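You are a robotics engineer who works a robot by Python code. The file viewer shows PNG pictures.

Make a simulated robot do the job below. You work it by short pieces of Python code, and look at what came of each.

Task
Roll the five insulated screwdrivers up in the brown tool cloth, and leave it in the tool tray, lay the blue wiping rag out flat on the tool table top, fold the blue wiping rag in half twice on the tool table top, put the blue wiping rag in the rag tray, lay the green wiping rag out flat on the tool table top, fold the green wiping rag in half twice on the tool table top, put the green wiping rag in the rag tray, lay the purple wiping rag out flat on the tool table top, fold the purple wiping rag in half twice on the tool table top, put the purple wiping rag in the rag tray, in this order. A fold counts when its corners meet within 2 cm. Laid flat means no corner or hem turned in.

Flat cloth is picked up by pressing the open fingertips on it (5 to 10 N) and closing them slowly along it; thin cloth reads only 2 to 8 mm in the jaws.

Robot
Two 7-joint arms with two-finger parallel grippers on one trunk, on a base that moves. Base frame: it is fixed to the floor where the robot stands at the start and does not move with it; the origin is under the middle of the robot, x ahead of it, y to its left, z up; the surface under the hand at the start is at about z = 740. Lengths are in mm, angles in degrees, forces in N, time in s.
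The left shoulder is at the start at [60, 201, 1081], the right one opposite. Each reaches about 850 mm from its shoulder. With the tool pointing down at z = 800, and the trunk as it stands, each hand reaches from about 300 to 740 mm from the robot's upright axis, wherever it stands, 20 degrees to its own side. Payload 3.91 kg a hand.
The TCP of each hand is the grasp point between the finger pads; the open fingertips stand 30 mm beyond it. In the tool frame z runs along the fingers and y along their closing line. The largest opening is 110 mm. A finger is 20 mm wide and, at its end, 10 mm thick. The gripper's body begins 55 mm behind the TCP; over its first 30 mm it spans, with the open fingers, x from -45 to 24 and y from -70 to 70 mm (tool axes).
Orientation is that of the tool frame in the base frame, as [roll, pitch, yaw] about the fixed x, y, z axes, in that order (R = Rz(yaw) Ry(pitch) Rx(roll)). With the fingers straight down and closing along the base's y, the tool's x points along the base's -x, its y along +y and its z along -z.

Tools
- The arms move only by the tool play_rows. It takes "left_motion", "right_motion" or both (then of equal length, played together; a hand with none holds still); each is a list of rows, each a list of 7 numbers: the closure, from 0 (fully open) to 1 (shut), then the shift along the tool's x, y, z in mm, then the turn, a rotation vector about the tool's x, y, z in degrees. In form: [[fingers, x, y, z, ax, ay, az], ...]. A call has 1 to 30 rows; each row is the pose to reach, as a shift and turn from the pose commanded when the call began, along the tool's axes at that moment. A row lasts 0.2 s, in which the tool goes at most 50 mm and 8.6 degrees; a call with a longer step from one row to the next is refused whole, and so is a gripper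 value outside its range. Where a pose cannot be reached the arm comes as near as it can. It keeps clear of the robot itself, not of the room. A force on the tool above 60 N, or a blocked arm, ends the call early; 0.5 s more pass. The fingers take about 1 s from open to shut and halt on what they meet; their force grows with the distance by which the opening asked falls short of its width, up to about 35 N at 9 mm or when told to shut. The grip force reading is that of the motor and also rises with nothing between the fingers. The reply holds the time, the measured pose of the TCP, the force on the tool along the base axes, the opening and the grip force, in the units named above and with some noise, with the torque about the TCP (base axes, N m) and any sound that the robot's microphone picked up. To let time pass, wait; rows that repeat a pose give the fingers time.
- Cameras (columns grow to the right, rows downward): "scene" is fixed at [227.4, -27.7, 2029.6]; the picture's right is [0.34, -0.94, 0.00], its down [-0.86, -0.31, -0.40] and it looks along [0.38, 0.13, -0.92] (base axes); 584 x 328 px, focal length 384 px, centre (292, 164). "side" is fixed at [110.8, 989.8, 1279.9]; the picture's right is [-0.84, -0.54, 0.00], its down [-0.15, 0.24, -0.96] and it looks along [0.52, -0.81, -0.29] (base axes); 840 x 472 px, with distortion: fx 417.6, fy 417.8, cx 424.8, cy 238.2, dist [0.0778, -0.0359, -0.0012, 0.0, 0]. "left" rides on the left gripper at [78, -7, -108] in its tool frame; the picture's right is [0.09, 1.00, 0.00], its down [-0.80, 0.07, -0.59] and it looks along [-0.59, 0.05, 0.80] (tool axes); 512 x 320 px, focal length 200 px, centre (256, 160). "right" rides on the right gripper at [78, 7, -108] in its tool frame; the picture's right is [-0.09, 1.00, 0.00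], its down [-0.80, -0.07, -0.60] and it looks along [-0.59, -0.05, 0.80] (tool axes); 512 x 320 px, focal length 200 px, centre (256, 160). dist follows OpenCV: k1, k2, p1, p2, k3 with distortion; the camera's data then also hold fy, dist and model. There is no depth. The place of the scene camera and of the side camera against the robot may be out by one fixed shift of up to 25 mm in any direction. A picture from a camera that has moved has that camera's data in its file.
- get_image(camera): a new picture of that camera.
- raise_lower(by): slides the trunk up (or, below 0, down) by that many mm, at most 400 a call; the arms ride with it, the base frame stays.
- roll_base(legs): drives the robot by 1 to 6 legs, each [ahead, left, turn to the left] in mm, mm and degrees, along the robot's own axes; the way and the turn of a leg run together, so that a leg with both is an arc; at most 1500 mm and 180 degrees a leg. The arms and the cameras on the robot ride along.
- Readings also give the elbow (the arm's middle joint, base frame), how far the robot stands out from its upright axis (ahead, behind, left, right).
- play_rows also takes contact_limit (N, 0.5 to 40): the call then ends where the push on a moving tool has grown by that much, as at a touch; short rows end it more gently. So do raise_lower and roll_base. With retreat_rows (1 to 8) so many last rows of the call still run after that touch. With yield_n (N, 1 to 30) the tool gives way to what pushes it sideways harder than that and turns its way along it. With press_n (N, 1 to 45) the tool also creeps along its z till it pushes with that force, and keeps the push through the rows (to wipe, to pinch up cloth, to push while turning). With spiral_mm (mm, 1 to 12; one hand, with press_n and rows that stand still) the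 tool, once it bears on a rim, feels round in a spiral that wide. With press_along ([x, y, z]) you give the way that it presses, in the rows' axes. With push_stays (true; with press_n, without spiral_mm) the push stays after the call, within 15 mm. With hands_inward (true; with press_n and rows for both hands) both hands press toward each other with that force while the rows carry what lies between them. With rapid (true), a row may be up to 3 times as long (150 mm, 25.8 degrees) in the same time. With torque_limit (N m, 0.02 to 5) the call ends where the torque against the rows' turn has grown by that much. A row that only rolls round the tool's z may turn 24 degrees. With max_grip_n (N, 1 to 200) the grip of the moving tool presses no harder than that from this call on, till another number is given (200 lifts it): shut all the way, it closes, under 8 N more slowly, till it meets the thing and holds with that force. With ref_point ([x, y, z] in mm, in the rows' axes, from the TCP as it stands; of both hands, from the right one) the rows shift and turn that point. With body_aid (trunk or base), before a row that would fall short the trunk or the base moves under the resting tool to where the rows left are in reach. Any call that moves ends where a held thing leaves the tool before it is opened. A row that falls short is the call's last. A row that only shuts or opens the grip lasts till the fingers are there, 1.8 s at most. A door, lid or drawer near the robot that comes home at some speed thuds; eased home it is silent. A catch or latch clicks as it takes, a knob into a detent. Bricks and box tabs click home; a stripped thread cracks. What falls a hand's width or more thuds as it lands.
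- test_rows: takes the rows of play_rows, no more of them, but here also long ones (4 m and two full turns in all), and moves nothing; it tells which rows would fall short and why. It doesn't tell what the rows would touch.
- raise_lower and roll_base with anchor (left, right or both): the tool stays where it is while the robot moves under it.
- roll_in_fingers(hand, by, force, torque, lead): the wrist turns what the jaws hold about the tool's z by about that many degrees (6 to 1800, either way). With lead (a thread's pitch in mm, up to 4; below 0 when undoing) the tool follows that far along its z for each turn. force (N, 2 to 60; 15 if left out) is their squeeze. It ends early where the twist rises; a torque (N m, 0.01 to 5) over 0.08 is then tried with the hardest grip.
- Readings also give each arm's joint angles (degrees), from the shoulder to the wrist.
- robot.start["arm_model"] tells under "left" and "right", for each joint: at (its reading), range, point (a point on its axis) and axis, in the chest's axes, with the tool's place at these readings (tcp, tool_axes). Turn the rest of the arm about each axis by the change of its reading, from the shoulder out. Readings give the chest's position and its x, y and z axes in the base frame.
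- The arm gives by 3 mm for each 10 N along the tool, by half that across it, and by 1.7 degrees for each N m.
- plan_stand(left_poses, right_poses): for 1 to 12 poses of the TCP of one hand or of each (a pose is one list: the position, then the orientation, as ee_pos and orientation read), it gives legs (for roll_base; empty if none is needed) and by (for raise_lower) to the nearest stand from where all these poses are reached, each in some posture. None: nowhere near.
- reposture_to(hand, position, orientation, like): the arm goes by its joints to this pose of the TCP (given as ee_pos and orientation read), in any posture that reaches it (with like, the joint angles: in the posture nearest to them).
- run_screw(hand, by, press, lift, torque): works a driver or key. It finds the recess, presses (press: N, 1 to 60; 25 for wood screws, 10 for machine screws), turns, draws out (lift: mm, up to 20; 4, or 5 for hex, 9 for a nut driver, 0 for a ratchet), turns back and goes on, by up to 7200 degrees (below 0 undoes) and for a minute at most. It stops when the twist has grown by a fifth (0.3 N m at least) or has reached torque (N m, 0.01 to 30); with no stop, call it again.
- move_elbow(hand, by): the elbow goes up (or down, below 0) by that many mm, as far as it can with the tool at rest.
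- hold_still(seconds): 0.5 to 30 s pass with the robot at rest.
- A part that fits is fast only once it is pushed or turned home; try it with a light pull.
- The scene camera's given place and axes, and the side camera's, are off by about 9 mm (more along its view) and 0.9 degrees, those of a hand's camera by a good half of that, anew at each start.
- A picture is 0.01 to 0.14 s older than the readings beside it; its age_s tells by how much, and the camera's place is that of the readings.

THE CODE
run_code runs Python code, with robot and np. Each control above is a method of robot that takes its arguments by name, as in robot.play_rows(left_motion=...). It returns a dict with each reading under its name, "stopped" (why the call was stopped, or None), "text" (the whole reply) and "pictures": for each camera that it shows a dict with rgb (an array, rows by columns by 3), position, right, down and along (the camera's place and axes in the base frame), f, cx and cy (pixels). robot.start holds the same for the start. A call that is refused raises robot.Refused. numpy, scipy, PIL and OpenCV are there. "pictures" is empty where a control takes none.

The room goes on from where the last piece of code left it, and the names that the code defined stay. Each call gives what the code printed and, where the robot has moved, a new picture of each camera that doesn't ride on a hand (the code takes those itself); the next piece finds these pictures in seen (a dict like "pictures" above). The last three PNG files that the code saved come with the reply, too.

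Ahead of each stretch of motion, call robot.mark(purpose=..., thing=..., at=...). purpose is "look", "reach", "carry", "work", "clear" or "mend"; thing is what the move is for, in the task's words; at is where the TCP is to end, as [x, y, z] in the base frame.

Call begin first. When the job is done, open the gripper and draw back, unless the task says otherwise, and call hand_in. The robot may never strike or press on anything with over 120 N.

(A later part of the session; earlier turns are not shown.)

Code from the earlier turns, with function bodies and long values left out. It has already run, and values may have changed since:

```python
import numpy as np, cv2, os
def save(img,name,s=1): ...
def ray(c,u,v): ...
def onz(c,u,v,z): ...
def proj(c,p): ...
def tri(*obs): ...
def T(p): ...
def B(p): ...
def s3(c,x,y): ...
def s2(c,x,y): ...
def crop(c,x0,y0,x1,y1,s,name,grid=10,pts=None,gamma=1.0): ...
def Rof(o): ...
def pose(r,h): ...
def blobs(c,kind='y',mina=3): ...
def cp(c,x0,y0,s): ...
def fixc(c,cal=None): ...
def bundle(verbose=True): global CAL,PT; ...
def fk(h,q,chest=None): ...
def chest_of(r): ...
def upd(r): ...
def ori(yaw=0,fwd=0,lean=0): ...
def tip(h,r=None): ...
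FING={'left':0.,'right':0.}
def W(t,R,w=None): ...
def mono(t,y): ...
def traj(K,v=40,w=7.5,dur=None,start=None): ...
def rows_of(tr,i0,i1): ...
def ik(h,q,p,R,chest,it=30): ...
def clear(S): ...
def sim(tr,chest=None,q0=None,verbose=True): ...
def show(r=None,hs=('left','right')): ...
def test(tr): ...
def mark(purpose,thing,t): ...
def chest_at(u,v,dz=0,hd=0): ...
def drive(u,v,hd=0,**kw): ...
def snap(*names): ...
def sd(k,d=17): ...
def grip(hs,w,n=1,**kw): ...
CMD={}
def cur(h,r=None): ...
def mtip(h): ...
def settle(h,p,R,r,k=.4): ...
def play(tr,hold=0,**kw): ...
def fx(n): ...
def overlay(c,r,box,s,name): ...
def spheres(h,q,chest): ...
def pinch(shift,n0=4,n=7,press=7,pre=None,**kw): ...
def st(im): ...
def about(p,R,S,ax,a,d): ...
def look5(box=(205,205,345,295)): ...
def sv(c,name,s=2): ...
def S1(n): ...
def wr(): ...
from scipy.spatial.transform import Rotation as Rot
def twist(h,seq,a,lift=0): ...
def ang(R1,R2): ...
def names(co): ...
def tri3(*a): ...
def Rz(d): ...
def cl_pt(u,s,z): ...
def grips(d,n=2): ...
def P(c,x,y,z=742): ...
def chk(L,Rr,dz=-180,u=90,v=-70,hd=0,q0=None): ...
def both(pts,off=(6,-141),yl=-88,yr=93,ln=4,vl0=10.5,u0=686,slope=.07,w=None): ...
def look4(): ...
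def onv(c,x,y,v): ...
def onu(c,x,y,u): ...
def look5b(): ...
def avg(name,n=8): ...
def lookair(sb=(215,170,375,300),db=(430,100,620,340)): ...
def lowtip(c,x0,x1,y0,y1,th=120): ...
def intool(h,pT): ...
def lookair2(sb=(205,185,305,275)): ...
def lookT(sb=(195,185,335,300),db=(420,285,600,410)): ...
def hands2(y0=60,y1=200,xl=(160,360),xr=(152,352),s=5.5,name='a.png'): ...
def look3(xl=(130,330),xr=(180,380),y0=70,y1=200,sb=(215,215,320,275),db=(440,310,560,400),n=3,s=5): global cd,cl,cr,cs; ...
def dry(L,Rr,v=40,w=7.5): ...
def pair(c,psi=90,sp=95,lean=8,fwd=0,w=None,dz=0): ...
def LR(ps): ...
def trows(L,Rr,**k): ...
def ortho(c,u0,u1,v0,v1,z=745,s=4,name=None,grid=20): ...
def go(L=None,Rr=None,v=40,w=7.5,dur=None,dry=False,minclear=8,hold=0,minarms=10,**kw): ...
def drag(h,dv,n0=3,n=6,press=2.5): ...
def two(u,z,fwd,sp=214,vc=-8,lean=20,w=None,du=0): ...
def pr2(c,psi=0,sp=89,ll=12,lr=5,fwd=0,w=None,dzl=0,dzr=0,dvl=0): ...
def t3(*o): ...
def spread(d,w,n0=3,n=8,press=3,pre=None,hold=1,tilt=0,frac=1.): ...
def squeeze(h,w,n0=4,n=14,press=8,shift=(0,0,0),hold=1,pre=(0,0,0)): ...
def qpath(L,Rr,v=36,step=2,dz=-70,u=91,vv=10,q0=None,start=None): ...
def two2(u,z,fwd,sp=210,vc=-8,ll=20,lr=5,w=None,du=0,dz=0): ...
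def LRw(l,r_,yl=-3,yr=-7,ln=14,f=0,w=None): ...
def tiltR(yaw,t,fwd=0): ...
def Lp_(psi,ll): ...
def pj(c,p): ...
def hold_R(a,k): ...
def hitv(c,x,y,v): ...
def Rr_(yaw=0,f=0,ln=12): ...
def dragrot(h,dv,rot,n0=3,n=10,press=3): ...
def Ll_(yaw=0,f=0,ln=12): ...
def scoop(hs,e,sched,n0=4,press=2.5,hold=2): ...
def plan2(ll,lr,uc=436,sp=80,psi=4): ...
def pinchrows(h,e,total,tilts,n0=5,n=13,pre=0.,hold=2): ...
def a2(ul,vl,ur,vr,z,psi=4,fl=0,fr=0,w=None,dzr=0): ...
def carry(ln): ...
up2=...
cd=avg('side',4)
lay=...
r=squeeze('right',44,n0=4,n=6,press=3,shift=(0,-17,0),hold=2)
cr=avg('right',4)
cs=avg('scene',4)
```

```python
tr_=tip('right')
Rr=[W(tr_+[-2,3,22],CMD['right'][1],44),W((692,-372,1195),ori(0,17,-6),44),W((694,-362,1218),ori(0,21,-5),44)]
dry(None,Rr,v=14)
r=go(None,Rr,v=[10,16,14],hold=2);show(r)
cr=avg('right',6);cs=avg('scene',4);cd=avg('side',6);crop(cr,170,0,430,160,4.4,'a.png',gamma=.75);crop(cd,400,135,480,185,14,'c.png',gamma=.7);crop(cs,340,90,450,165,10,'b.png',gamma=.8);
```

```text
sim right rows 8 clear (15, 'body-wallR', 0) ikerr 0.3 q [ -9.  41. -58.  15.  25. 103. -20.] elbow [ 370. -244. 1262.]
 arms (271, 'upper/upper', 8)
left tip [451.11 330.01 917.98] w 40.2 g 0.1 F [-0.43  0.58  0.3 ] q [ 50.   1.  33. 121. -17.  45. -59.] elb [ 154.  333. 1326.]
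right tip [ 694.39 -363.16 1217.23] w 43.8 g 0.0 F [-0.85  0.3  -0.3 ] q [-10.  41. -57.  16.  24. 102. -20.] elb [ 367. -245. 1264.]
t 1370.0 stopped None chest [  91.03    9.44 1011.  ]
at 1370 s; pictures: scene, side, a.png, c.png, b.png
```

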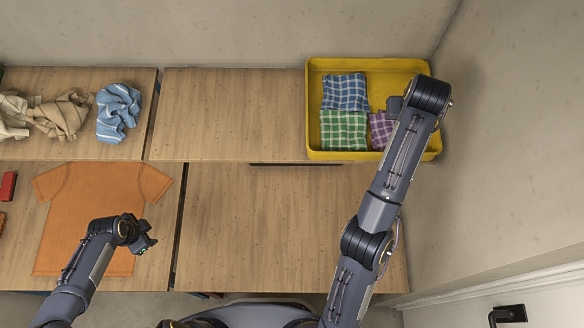

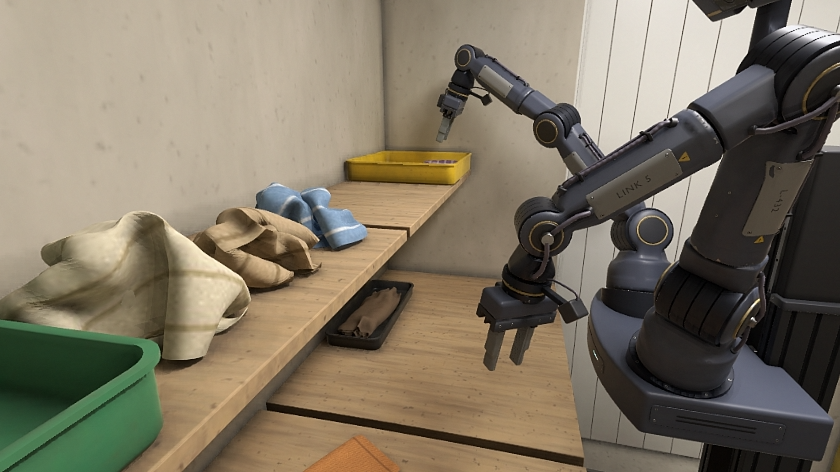

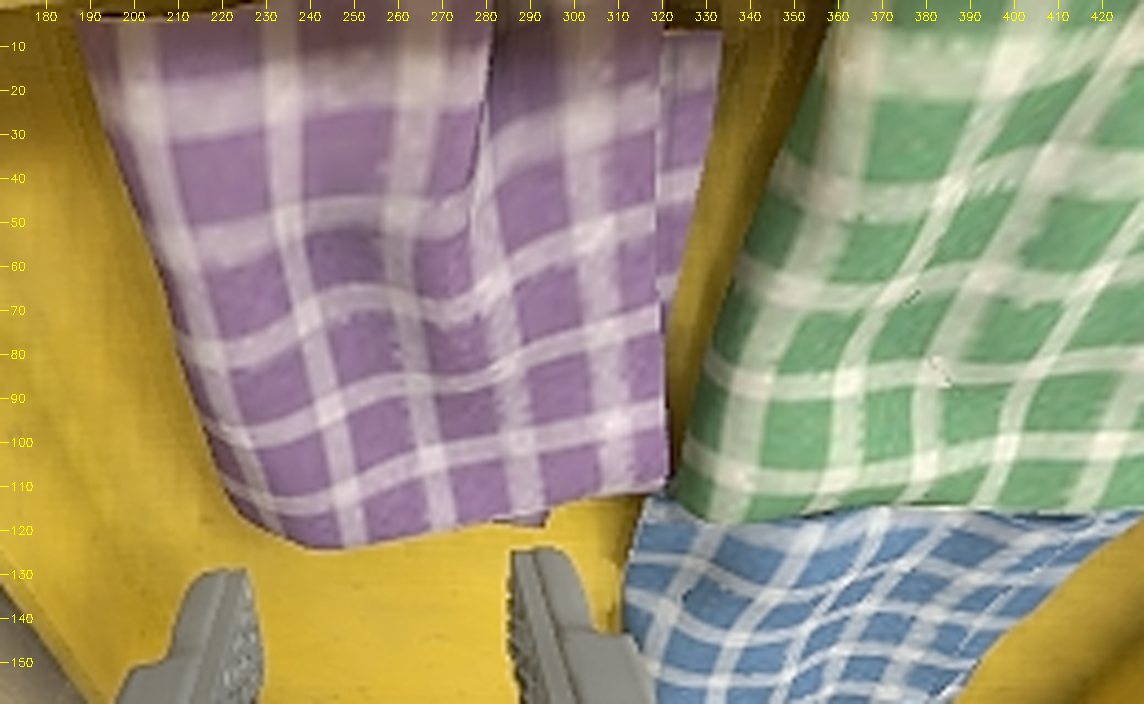

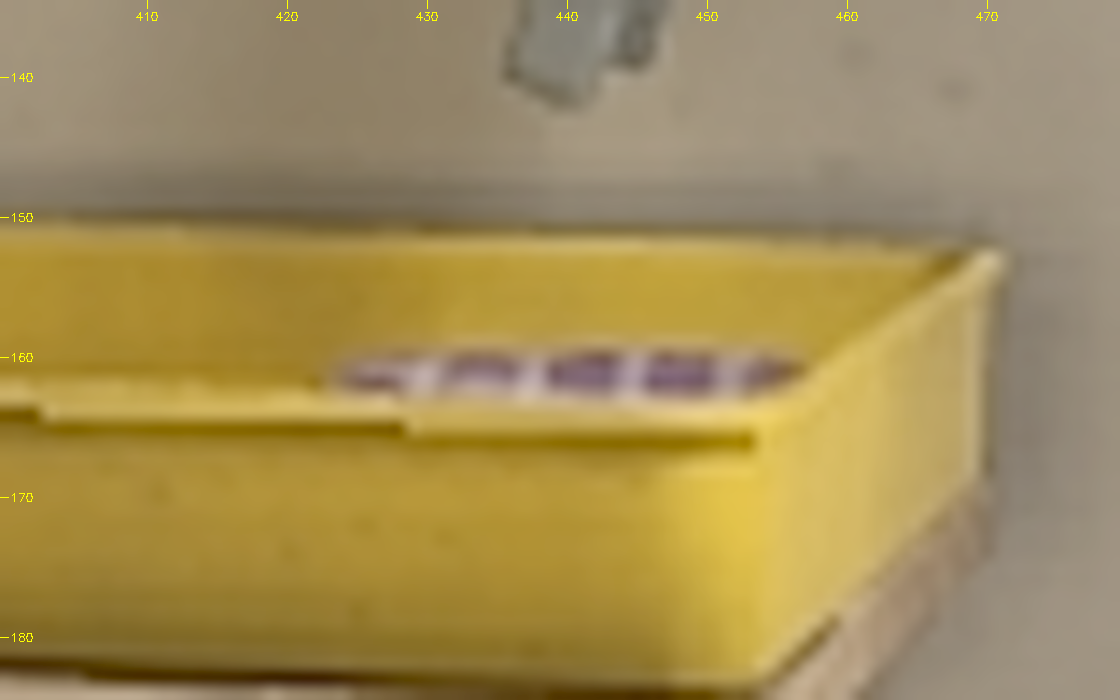

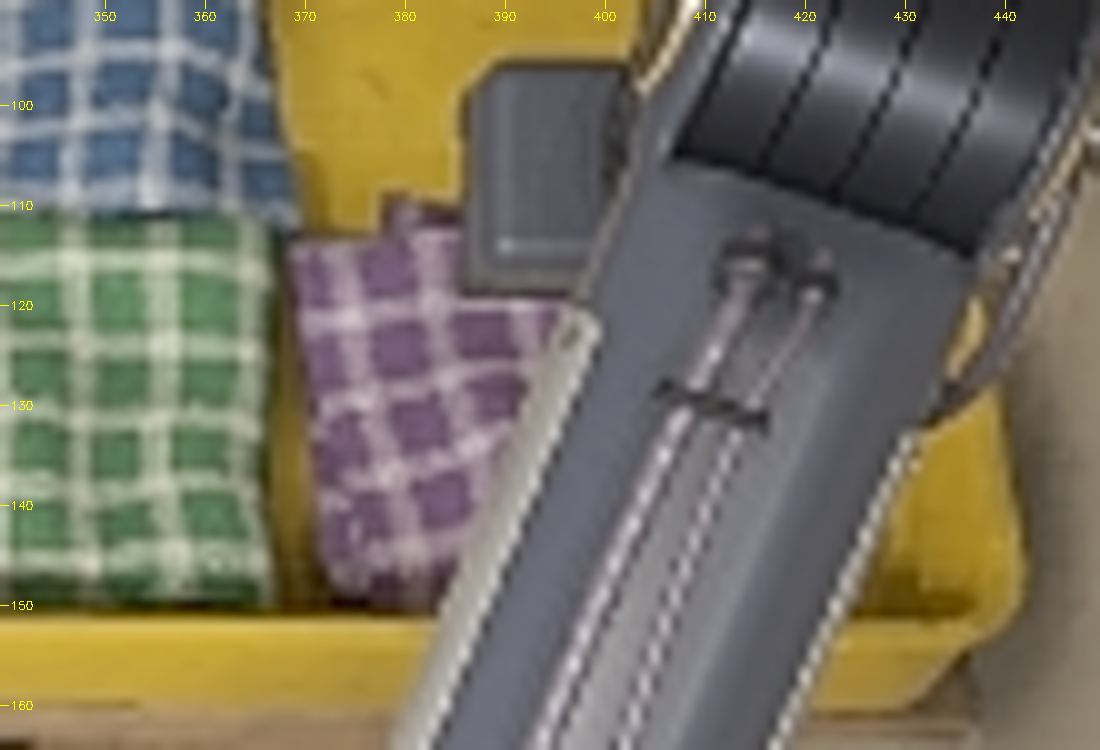

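```python
cr=avg('right',16);cs=avg('scene',16)
crop(cr,265,90,335,130,16,'a.png',grid=5,gamma=.75);crop(cs,360,102,395,128,30,'b.png',grid=5,gamma=.8)
ortho(cr,620,790,-440,-260,1130,6,'c.png')
print(t3((cr,293.5,118.5),(cs,377.8,108.8)),t3((cr,321.5,109),(cs,368.5,113.3)))
```

```text
(array([ 764.1, -326.7, 1127.9]), [2.2, 2.2]) (array([ 743.4, -296.9, 1135.9]), [0.6, 0.6])
at 1370 s; pictures: a.png, b.png, c.png
```

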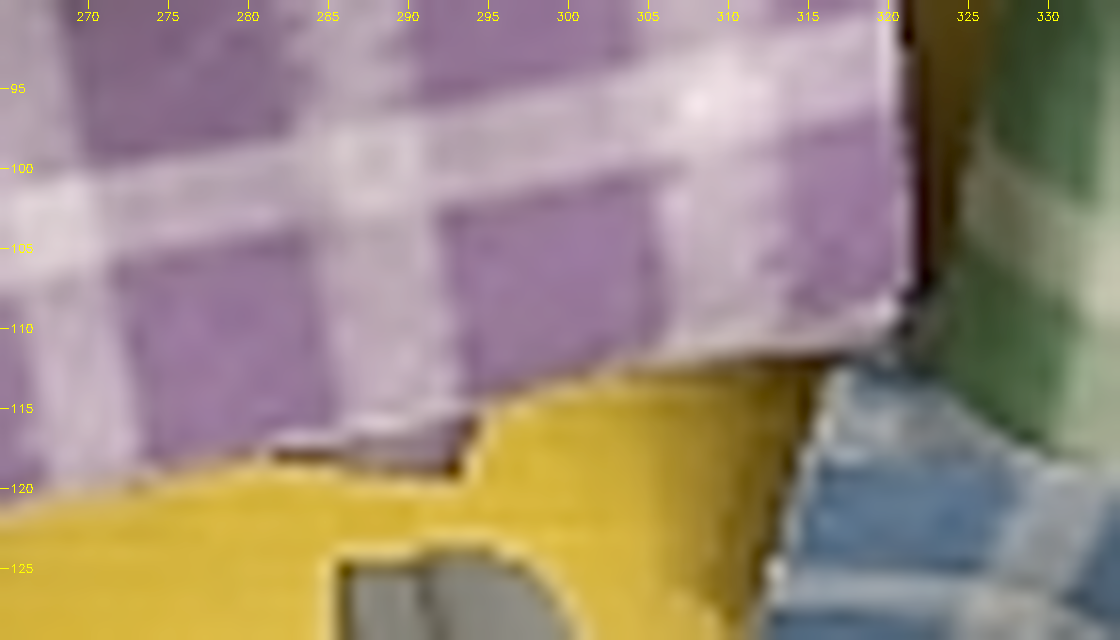

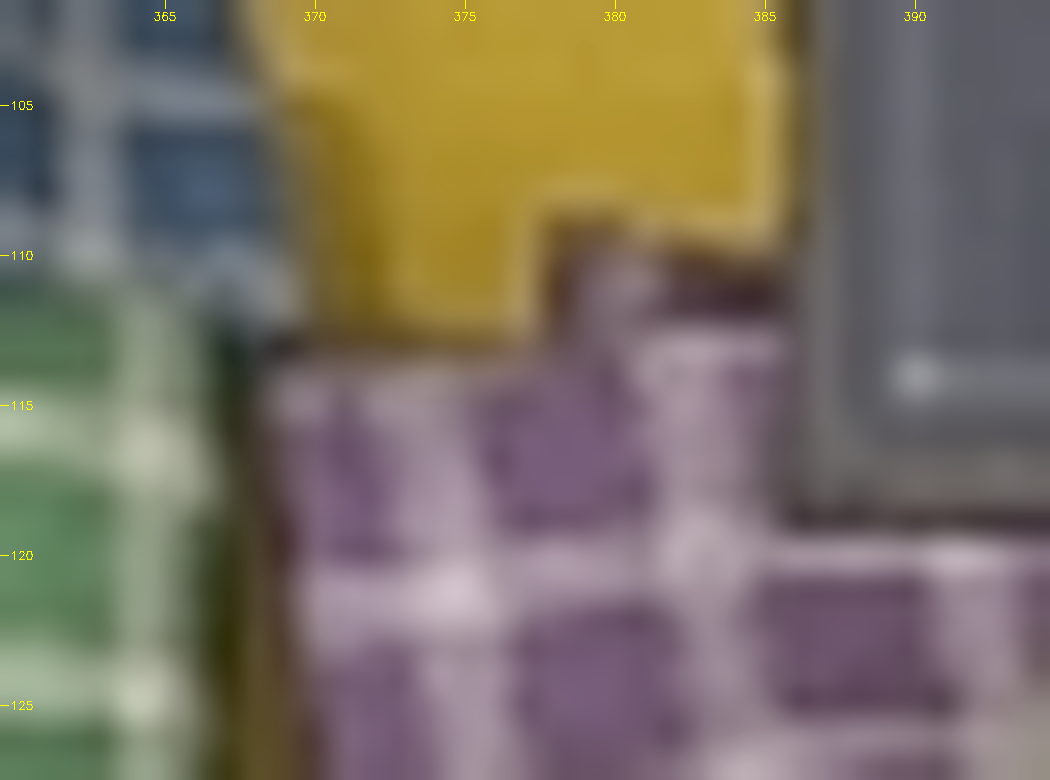

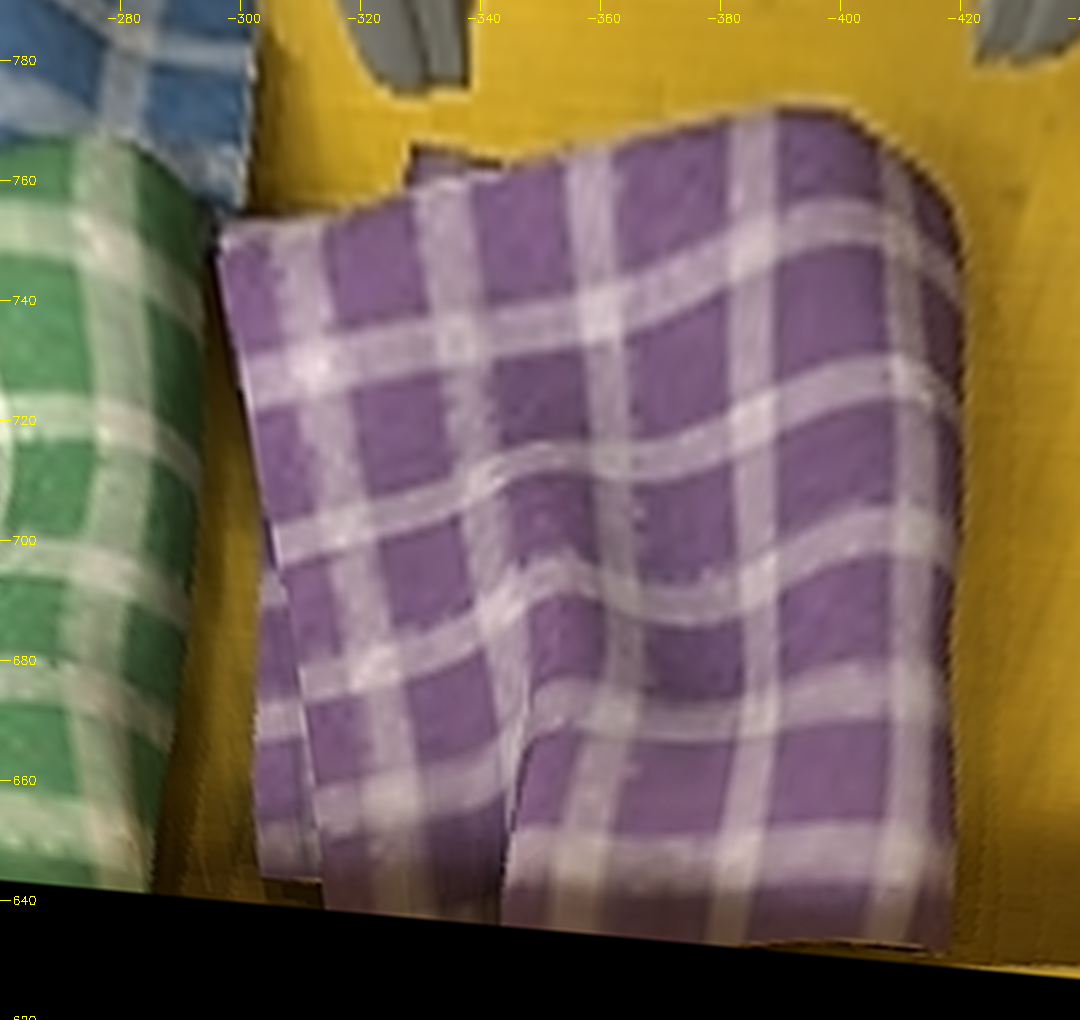

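```python
grasp=[W((690,-395,1175),ori(0,14,-9),54),W((689,-397,1136),ori(0,13,-9),54)]
lift=[W((690,-376,1175),ori(0,14,-6)),W((696,-366,1222),ori(-12,22,-4)),W((715,-366,1238),ori(-45,31,-3)),W((745,-370,1232),ori(-80,39,-2)),W((762,-372,1215),ori(-90,42,-2))]
lay=[W((752,-372,1198),ori(-90,38,-2)),W((728,-372,1180),ori(-90,30,-2)),W((704,-372,1160),ori(-90,20,-2)),W((688,-372,1143),ori(-90,13,-2)),W((682,-372,1136),ori(-90,10,-2)),W((664,-372,1134),ori(-90,9,-2),44)]
chk(None,grasp+lift+lay,dz=-70,u=91,v=10);
```

```text
r [ 690. -395. 1175.] e0 (17, 'body-wallR') [ -7  44 -59  18  21 103 -24]
 r [ 689. -397. 1136.] e0 (15, 'body-wallR') [-13  42 -61  33  18  93 -26]
 r [ 690. -376. 1175.] e0 (30, 'body-wallR') [ -8  44 -58  19  23 103 -22]
 r [ 696. -366. 1222.] e0 (35, 'body-wallR') [ -7  42 -57  13  27 103  -8]
 r [ 715. -366. 1238.] e0 (41, 'body-wallR') [-13  38 -59  23  28  91  24]
 r [ 745. -370. 1232.] e0 (59, 'body-wallR') [-16  37 -62  32  33  78  55]
 r [ 762. -372. 1215.] e0 (60, 'body-ytray') [-18  37 -63  37  35  71  63]
 r [ 752. -372. 1198.] e0 (51, 'body-ytray') [-18  38 -63  38  33  74  63]
 r [ 728. -372. 1180.] e0 (47, 'body-ytray') [-17  38 -64  37  31  81  63]
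 r [ 704. -372. 1160.] e0 (43, 'body-ytray') [-14  41 -64  32  29  92  64]
 r [ 688. -372. 1143.] e0 (36, 'body-ytray') [-12  43 -64  30  28  99  64]
 r [ 682. -372. 1136.] e0 (33, 'body-ytray') [-11  44 -64  28  28 101  64]
 r [ 664. -372. 1134.] e0 (33, 'body-ytray') [-16  42 -66  36  25  99  62]
at 1370 s; pictures: none, as the robot has not moved
```

```python
print(hitv(cd,440,159.5,-398))
grasp=[W((691,-390,1180),ori(0,15,-8),52),W((690,-396,1160),ori(0,13,-7.5),52),W((690,-397,1138),ori(0,13,-7.5),52)]
dry(None,grasp,v=12)
mark('mend','purple wiping rag',(683,-373,1162))
r=go(None,grasp,v=[14,10,8],hold=1);show(r)
cr=avg('right',4);crop(cr,150,40,430,200,4.1,'a.png',gamma=.8)
```

```text
[ 698. -398. 1153.]
 sim right rows 9 clear (12, 'body-wallR', 8) ikerr 0.2 q [-11.  42. -60.  31.  20.  95. -26.] elbow [ 375. -235. 1260.]
 arms (271, 'upper/upper', 9)
left tip [451.02 330.04 917.98] w 40.2 g 0.1 F [ 0.44  0.05 -0.5 ] q [ 50.   1.  33. 121. -17.  45. -59.] elb [ 154.  333. 1326.]
right tip [ 689.43 -398.68 1137.34] w 51.7 g 0.4 F [-0.44  0.26  0.8 ] q [-12.  42. -59.  32.  18.  94. -26.] elb [ 374. -237. 1264.]
t 1372.3 stopped None chest [  90.93    9.47 1011.  ]
at 1372 s; pictures: scene, side, a.png
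```

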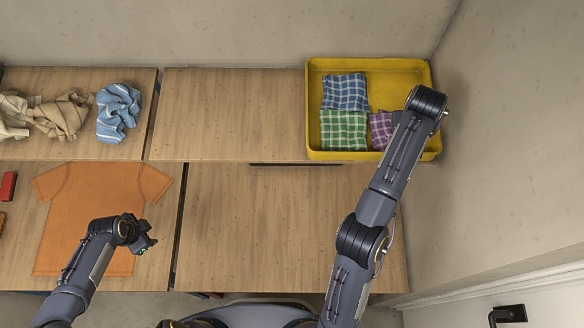

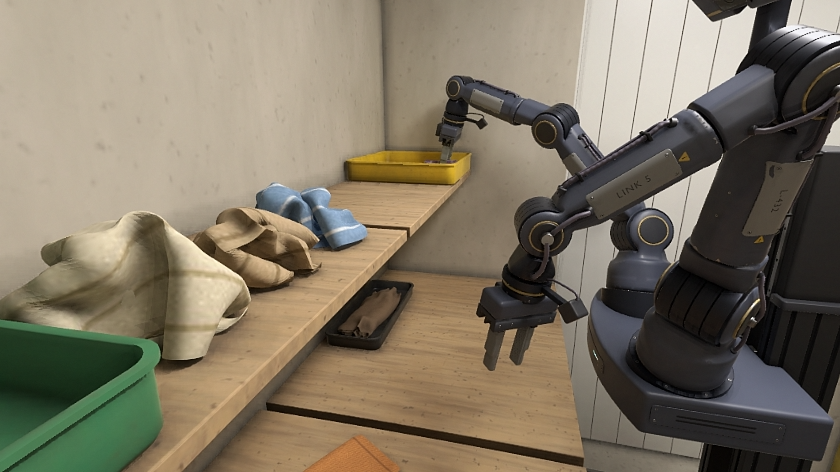

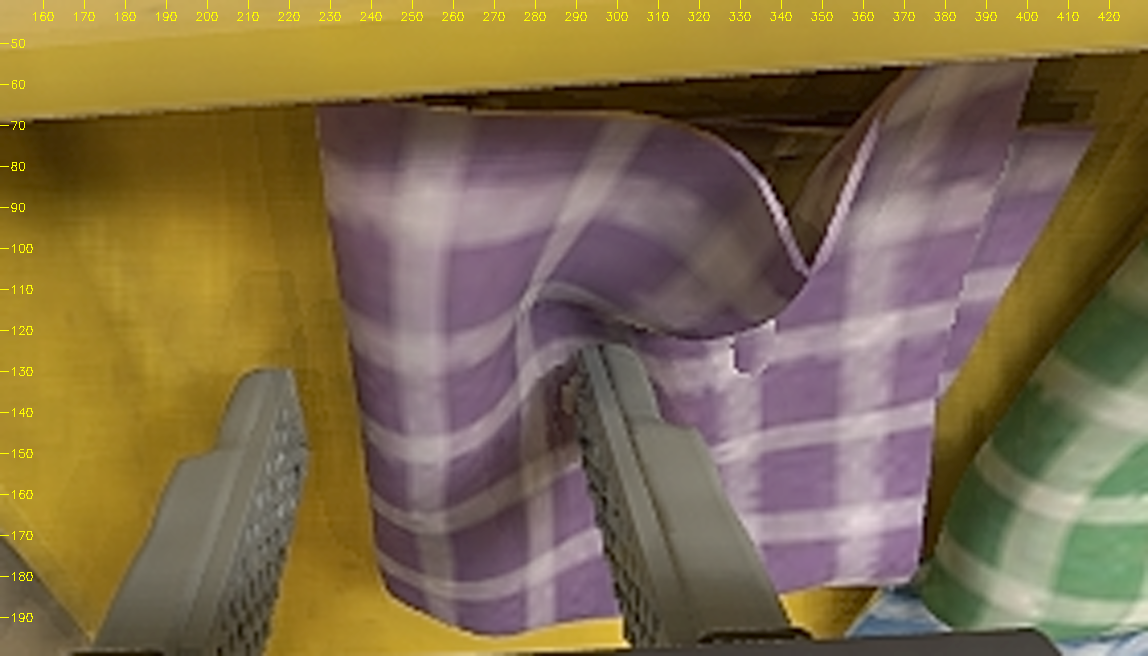

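```python
rows=pinchrows('right',(0,1.,0),20,lambda w:4.5*(1-w/52),n0=4,n=11,hold=2)
p,R=cur('right');rw=rows[-1];R2=R@Rot.from_rotvec(np.radians(rw[4:])).as_matrix();print(p+R@rw[1:4]+30*R2[:,2],R2[:,2],R[:,2])
r=upd(robot.play_rows(right_motion=rows,press_n=4,press_along=[float(x) for x in R.T@[0,0,-1.]]));FING['right']=1.;CMD['right']=cur('right',r);show(r)
c1=avg('right',3)
lift=[W((690,-372,1160),ori(0,14,-3)),W((691,-362,1195),ori(0,18,-3)),W((696,-358,1232),ori(-6,25,-3))]
dry(None,lift,v=12)
r=go(None,lift,v=[8,12,12],hold=2);show(r)
cr=avg('right',4);cd=avg('side',4);cs=avg('scene',3)
crop(c1,150,40,430,200,4.1,'a.png',gamma=.8);crop(cr,160,0,380,200,5,'b.png',gamma=.8);crop(cd,390,110,480,185,12,'c.png',gamma=.7)
```

```text
[ 689.77 -377.67 1137.74] [ 0.22 -0.06 -0.97] [ 0.22 -0.13 -0.97]
left tip [450.93 330.07 917.98] w 40.2 g 0.1 F [-1.   -1.02 -0.1 ] q [ 50.   1.  33. 121. -17.  45. -59.] elb [ 154.  333. 1326.]
right tip [ 689.34 -377.35 1133.9 ] w 6.1 g 27.9 F [ 0.59 -0.42  5.5 ] q [-12.  41. -57.  33.  21.  95. -24.] elb [ 370. -234. 1263.]
t 1376.2 stopped None chest [  90.84    9.51 1011.  ]
 sim right rows 10 clear (23, 'body-wallR', 0) ikerr 0.3 q [-11.  38. -56.  19.  24.  99. -14.] elbow [ 357. -244. 1273.]
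 arms (271, 'upper/upper', 10)
left tip [451.02 330.04 917.98] w 40.2 g 0.0 F [-0.59  0.42  0.2 ] q [ 50.   1.  33. 121. -17.  45. -59.] elb [ 154.  333. 1326.]
right tip [ 696.78 -359.29 1228.43] w 5.1 g 23.7 F [-0.33 -0.63 -0.1 ] q [-12.  37. -55.  22.  22.  97. -14.] elb [ 352. -243. 1279.]
t 1378.9 stopped None chest [  91.03    9.44 1011.  ]
at 1380 s; pictures: scene, side, a.png, b.png, c.png
```

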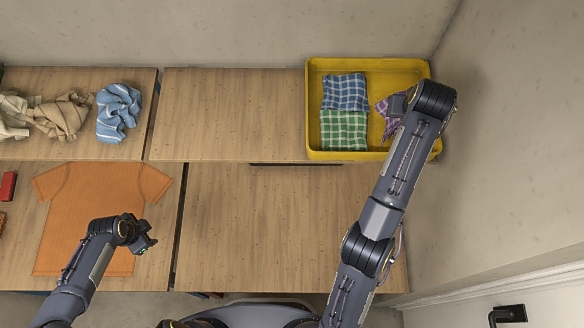

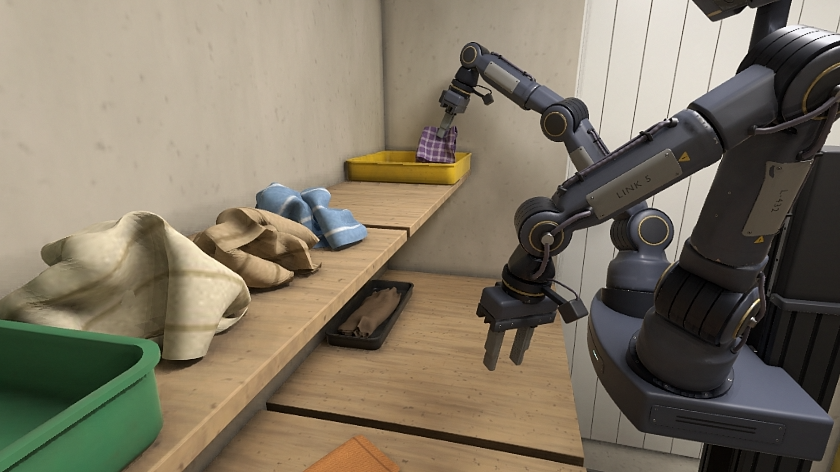

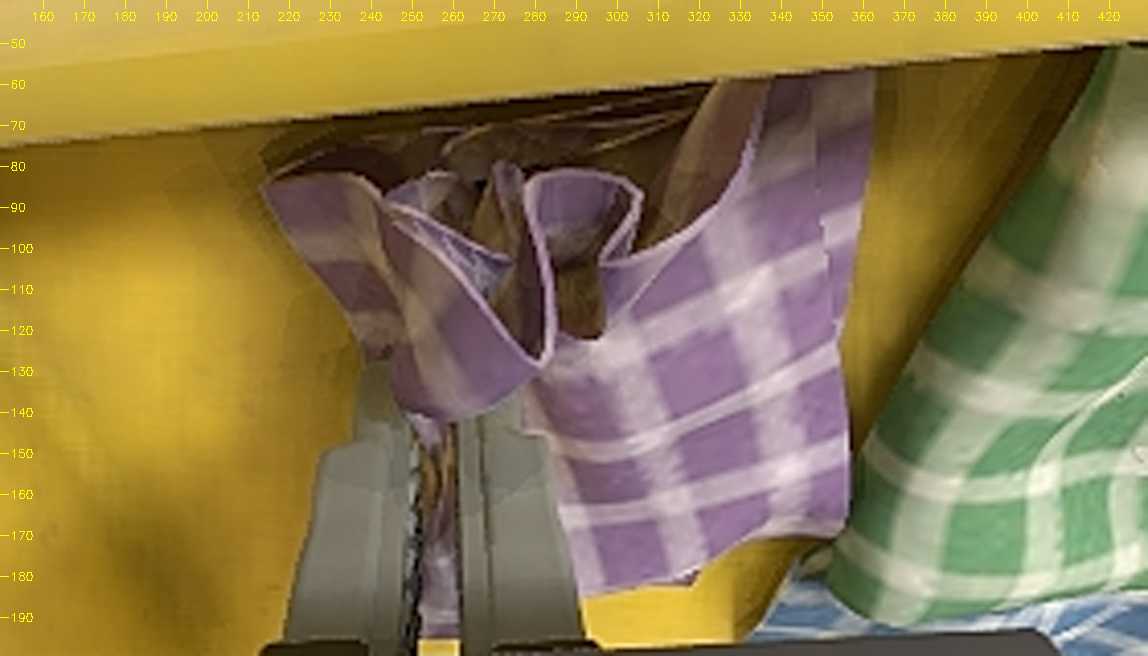

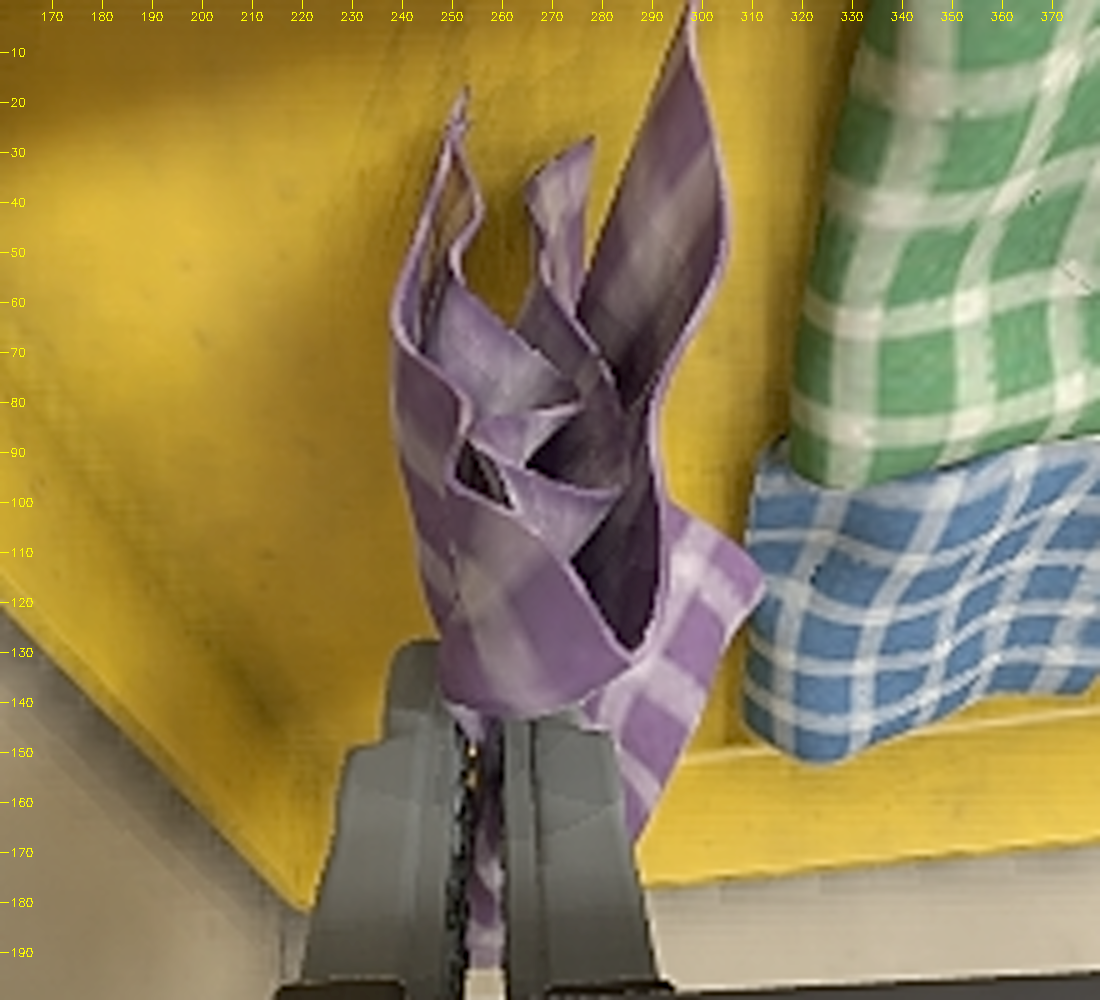

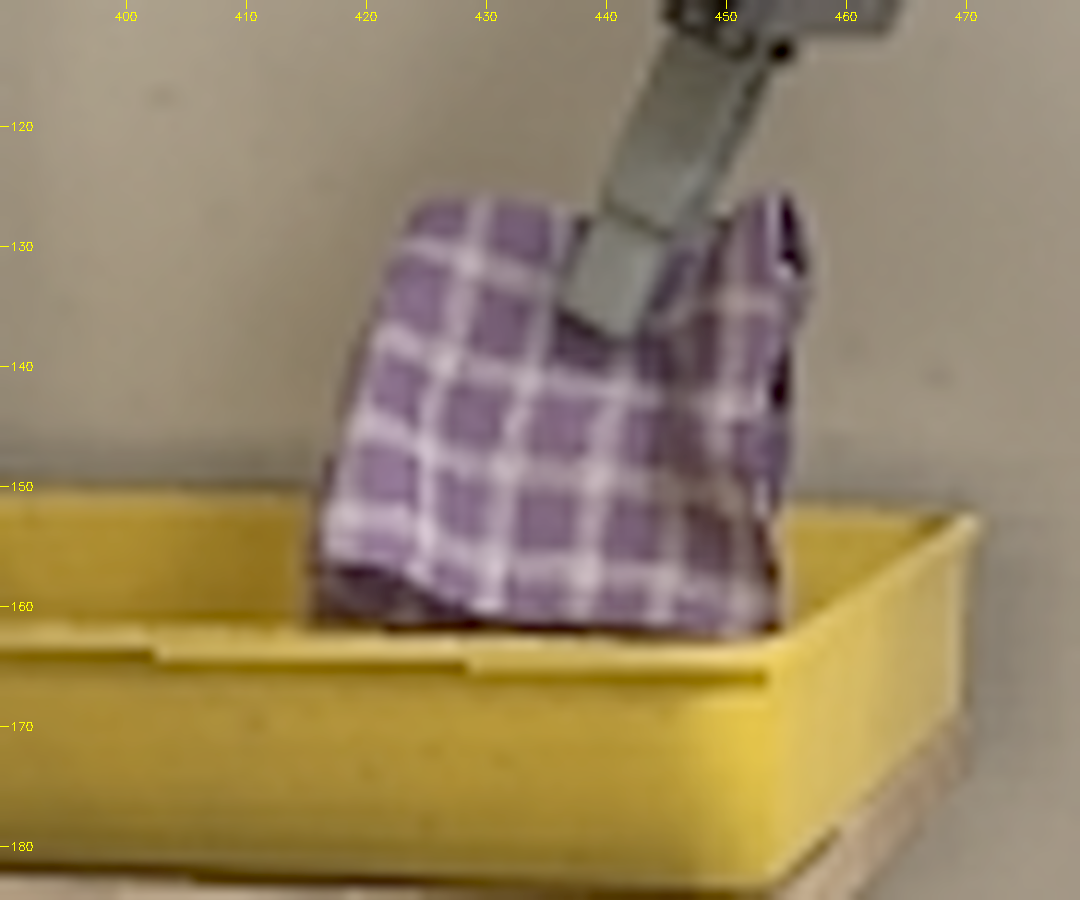

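```python
lift=[W((715,-362,1240),ori(-40,32,-3)),W((748,-368,1238),ori(-76,40,-2)),W((772,-372,1228),ori(-90,43,-2))]
lay=[W((768,-372,1206),ori(-90,42,-2)),W((745,-372,1187),ori(-90,37,-2)),W((718,-372,1164),ori(-90,31,-2)),W((699,-372,1146),ori(-90,27,-2)),W((690,-372,1138),ori(-90,25,-2))]
chk(None,lift+lay,dz=-70,u=91,v=10);dry(None,lift+lay,v=14);trows(None,lift+lay,v=14)
```

```text
r [ 715. -362. 1240.] e0 (43, 'body-wallR') [-15  36 -58  26  26  89  19]
 r [ 748. -368. 1238.] e0 (58, 'body-wallR') [-16  37 -60  31  31  78  52]
 r [ 772. -372. 1228.] e0 (64, 'wrist-wallR') [-14  39 -60  30  35  73  65]
 r [ 768. -372. 1206.] e0 (51, 'body-ytray') [-17  38 -61  38  34  70  63]
 r [ 745. -372. 1187.] e0 (42, 'body-ytray') [-20  36 -62  43  31  72  62]
 r [ 718. -372. 1164.] e0 (29, 'body-ytray') [-22  35 -64  47  28  75  61]
 r [ 699. -372. 1146.] e0 (18, 'body-ytray') [-24  34 -65  51  26  76  61]
 r [ 690. -372. 1138.] e0 (15, 'body-ytray') [-25  34 -66  53  25  76  61]
 sim right rows 22 clear (15, 'body-ytray', 22) ikerr 0.3 q [-25.  34. -66.  53.  25.  76.  61.] elbow [ 322. -213. 1301.]
 arms (271, 'upper/upper', 22)
every row is in reach
at 1380 s; pictures: scene, side
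```

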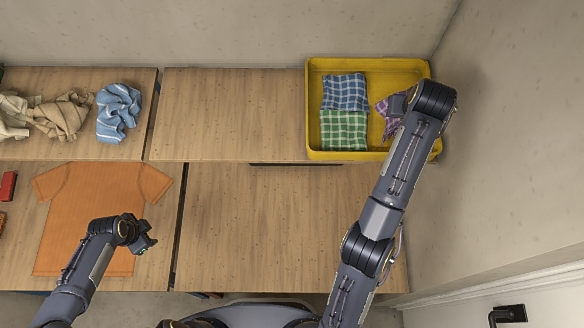

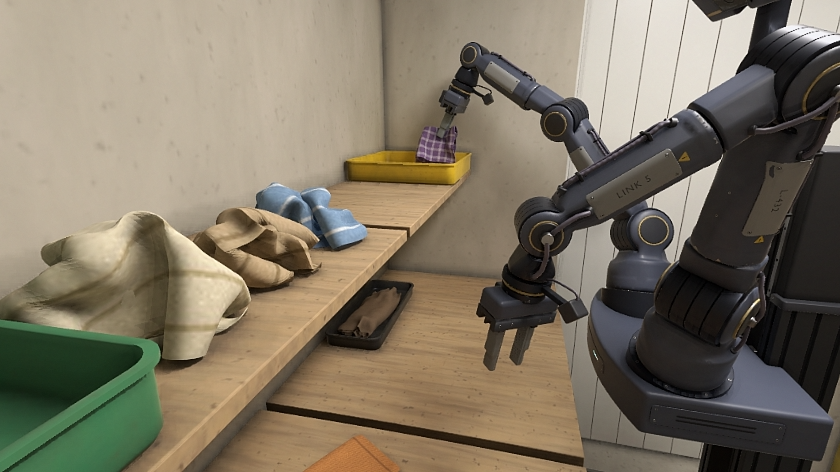

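```python
import linecache
print(lift); print(lay)
show() if False else None
print(CMD,FING)
```

```text
[(array([ 699.12, -360.43, 1265.41]), array([[-0.63,  0.57,  0.53],
       [ 0.64,  0.76, -0.05],
       [-0.43,  0.31, -0.85]]), None), (array([ 728.73, -366.95, 1260.97]), array([[-0.16,  0.75,  0.64],
       [ 0.97,  0.24, -0.03],
       [-0.18,  0.62, -0.77]]), None), (array([ 751.55, -370.95, 1249.93]), array([[ 0.02,  0.73,  0.68],
       [ 1.  ,  0.  , -0.03],
       [-0.03,  0.68, -0.73]]), None)]
[(array([ 747.94, -370.95, 1228.28]), array([[ 0.02,  0.74,  0.67],
       [ 1.  ,  0.  , -0.03],
       [-0.03,  0.67, -0.74]]), None), (array([ 726.96, -370.95, 1210.94]), array([[ 0.02,  0.8 ,  0.6 ],
       [ 1.  ,  0.  , -0.03],
       [-0.03,  0.6 , -0.8 ]]), None), (array([ 702.56, -370.95, 1189.7 ]), array([[ 0.02,  0.86,  0.51],
       [ 1.  ,  0.  , -0.03],
       [-0.03,  0.52, -0.86]]), None), (array([ 685.39, -370.95, 1172.71]), array([[ 0.02,  0.89,  0.45],
       [ 1.  ,  0.  , -0.03],
       [-0.03,  0.45, -0.89]]), None), (array([ 677.33, -370.95, 1165.17]), array([[ 0.01,  0.91,  0.42],
       [ 1.  ,  0.  , -0.03],
       [-0.03,  0.42, -0.91]]), None)]
{'left': (array([444.96, 333.05, 948.26]), array([[-0.62,  0.76,  0.18],
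       [ 0.76,  0.64, -0.09],
       [-0.18,  0.08, -0.98]])), 'right': (array([ 683.66, -357.  , 1257.73]), array([[-0.9 ,  0.12,  0.42],
       [ 0.1 ,  0.99, -0.05],
       [-0.42, -0.  , -0.91]]))} {'left': 0.6363636363636364, 'right': 1.0}
at 1380 s; pictures: none, as the robot has not moved
```

```python
mark('mend','purple wiping rag',lift[-1][0])
r=go(None,lift,v=45,hold=2)
print(r['stopped'],tip('right'),r['right_opening'] if 'right_opening' in r else [k for k in r])
cr=avg('right',4);cs=avg('scene',6);cd=avg('side',6)
crop(cr,0,0,512,320,2.2,'a.png',grid=40)
crop(cs,290,50,450,175,6,'b.png')
crop(cd,390,100,490,185,10,'c.png')
```

```text
None [ 771.33 -372.52 1228.36] ['stopped', 'text', 'time', 'left_ee_pos', 'left_orientation', 'left_wrist_force', 'left_mean force', 'left_moment', 'left_width', 'left_grasp_force', 'left_joint angles', 'left_elbow', 'right_ee_pos', 'right_orientation', 'right_wrist_force', 'right_mean force', 'right_moment', 'right_width', 'right_grasp_force', 'right_joint angles', 'right_elbow', "right joints allow a turn about the tool's z of", 'trunk travel left (down, up)', 'robot x, y, heading', 'stands out', 'chest position', 'chest axes', 'pictures']
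at 1383 s; pictures: scene, side, a.png, b.png, c.png
```

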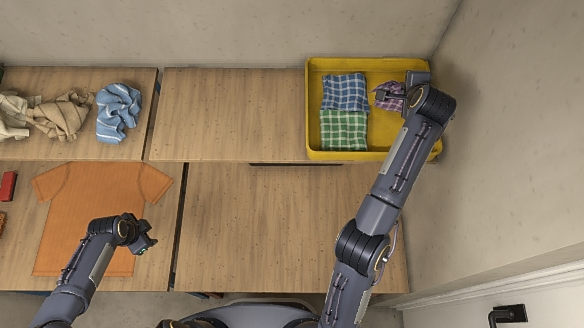

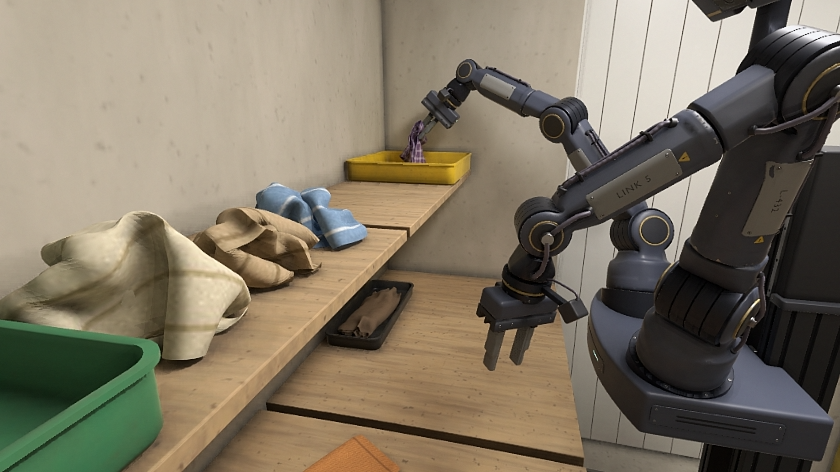

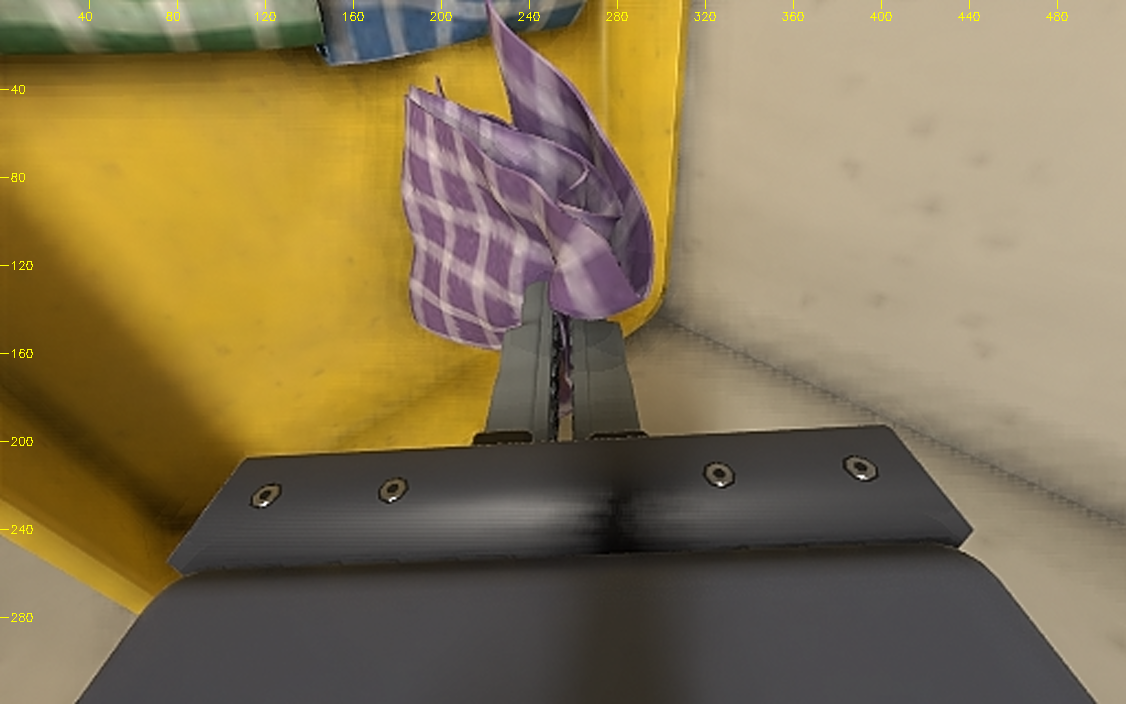

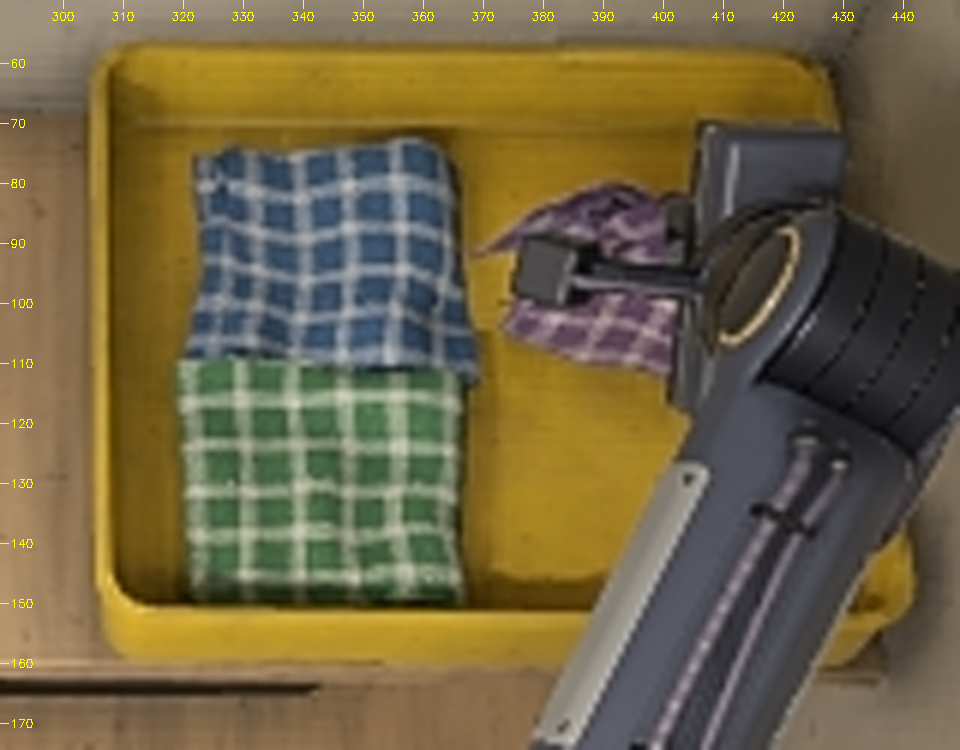

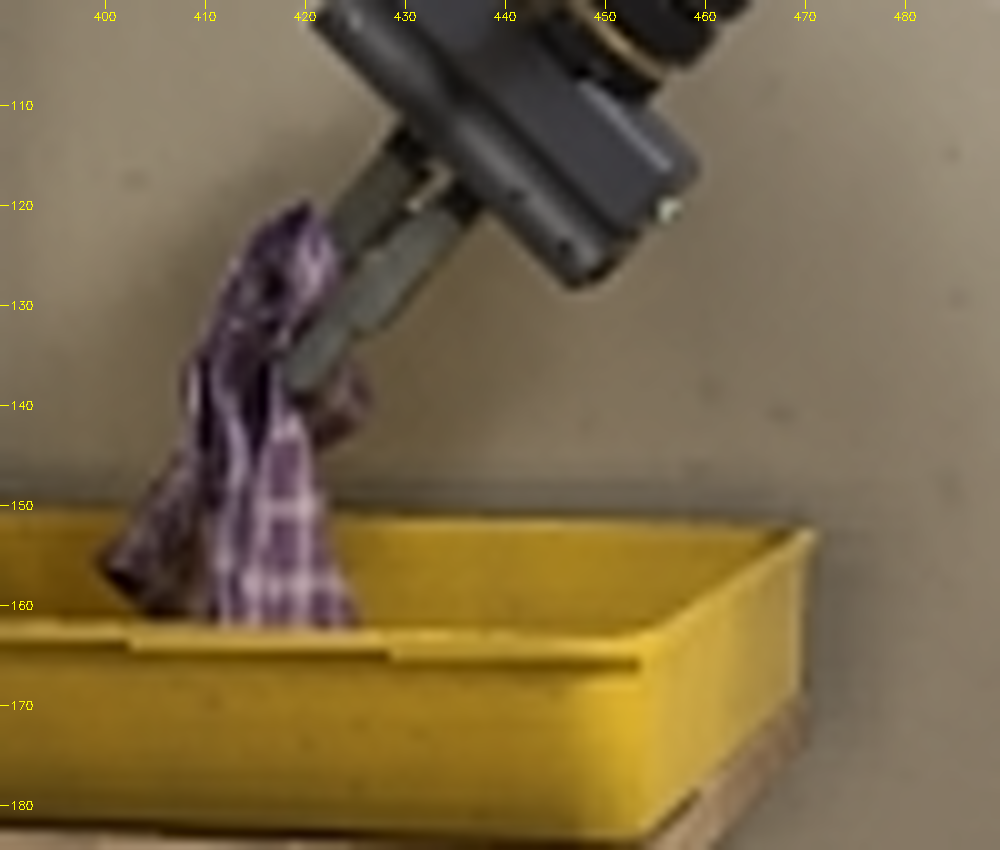

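```python
print(t3((cr,185,40),(cs,373,104)))
print(t3((cr,221,-1),(cs,368.5,91.3)))
print(t3((cr,221,-1),(cd,399.5,156)))
for z in (1122,1130,1140,1150,1160):
    print(z,P(cr,185,40,z),P(cr,187,147,z),P(cr,198,35,z),P(cr,221,0,z),P(cs,373,104,z),P(cs,368.5,91.3,z))
print(T(np.array(cr['position'])))
crop(cr,160,0,320,190,6,'a.png',grid=10,gamma=.8)
```

```text
(array([ 787.2, -314.6, 1115.1]), [2.0, 2.0])
(array([ 771.2, -286.3, 1204.2]), [3.0, 3.0])
(array([ 798.1, -286.1, 1171.1]), [0.4, 0.4])
1122 [ 785.4 -312.4 1122. ] [ 752.5 -417.8 1122. ] [ 800.1 -310.4 1122. ] [ 833.5 -285.7 1122. ] [ 781.3 -314.3 1122. ] [ 823.3 -304.6 1122. ]
1130 [ 781.6 -311.5 1130. ] [ 749.9 -412.8 1130. ] [ 795.7 -309.6 1130. ] [ 827.8 -285.9 1130. ] [ 776.3 -312.4 1130. ] [ 817.9 -302.8 1130. ]
1140 [ 776.7 -310.4 1140. ] [ 746.7 -406.6 1140. ] [ 790.1 -308.6 1140. ] [ 820.6 -286.  1140. ] [ 770. -310. 1140.] [ 811.1 -300.5 1140. ]
1150 [ 771.9 -309.3 1150. ] [ 743.5 -400.3 1150. ] [ 784.6 -307.6 1150. ] [ 813.5 -286.2 1150. ] [ 763.6 -307.5 1150. ] [ 804.3 -298.1 1150. ]
1160 [ 767.1 -308.2 1160. ] [ 740.3 -394.1 1160. ] [ 779.1 -306.5 1160. ] [ 806.3 -286.4 1160. ] [ 757.3 -305.1 1160. ] [ 797.6 -295.8 1160. ]
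[ 686.28 -289.24 1327.78]
at 1383 s; pictures: a.png
```

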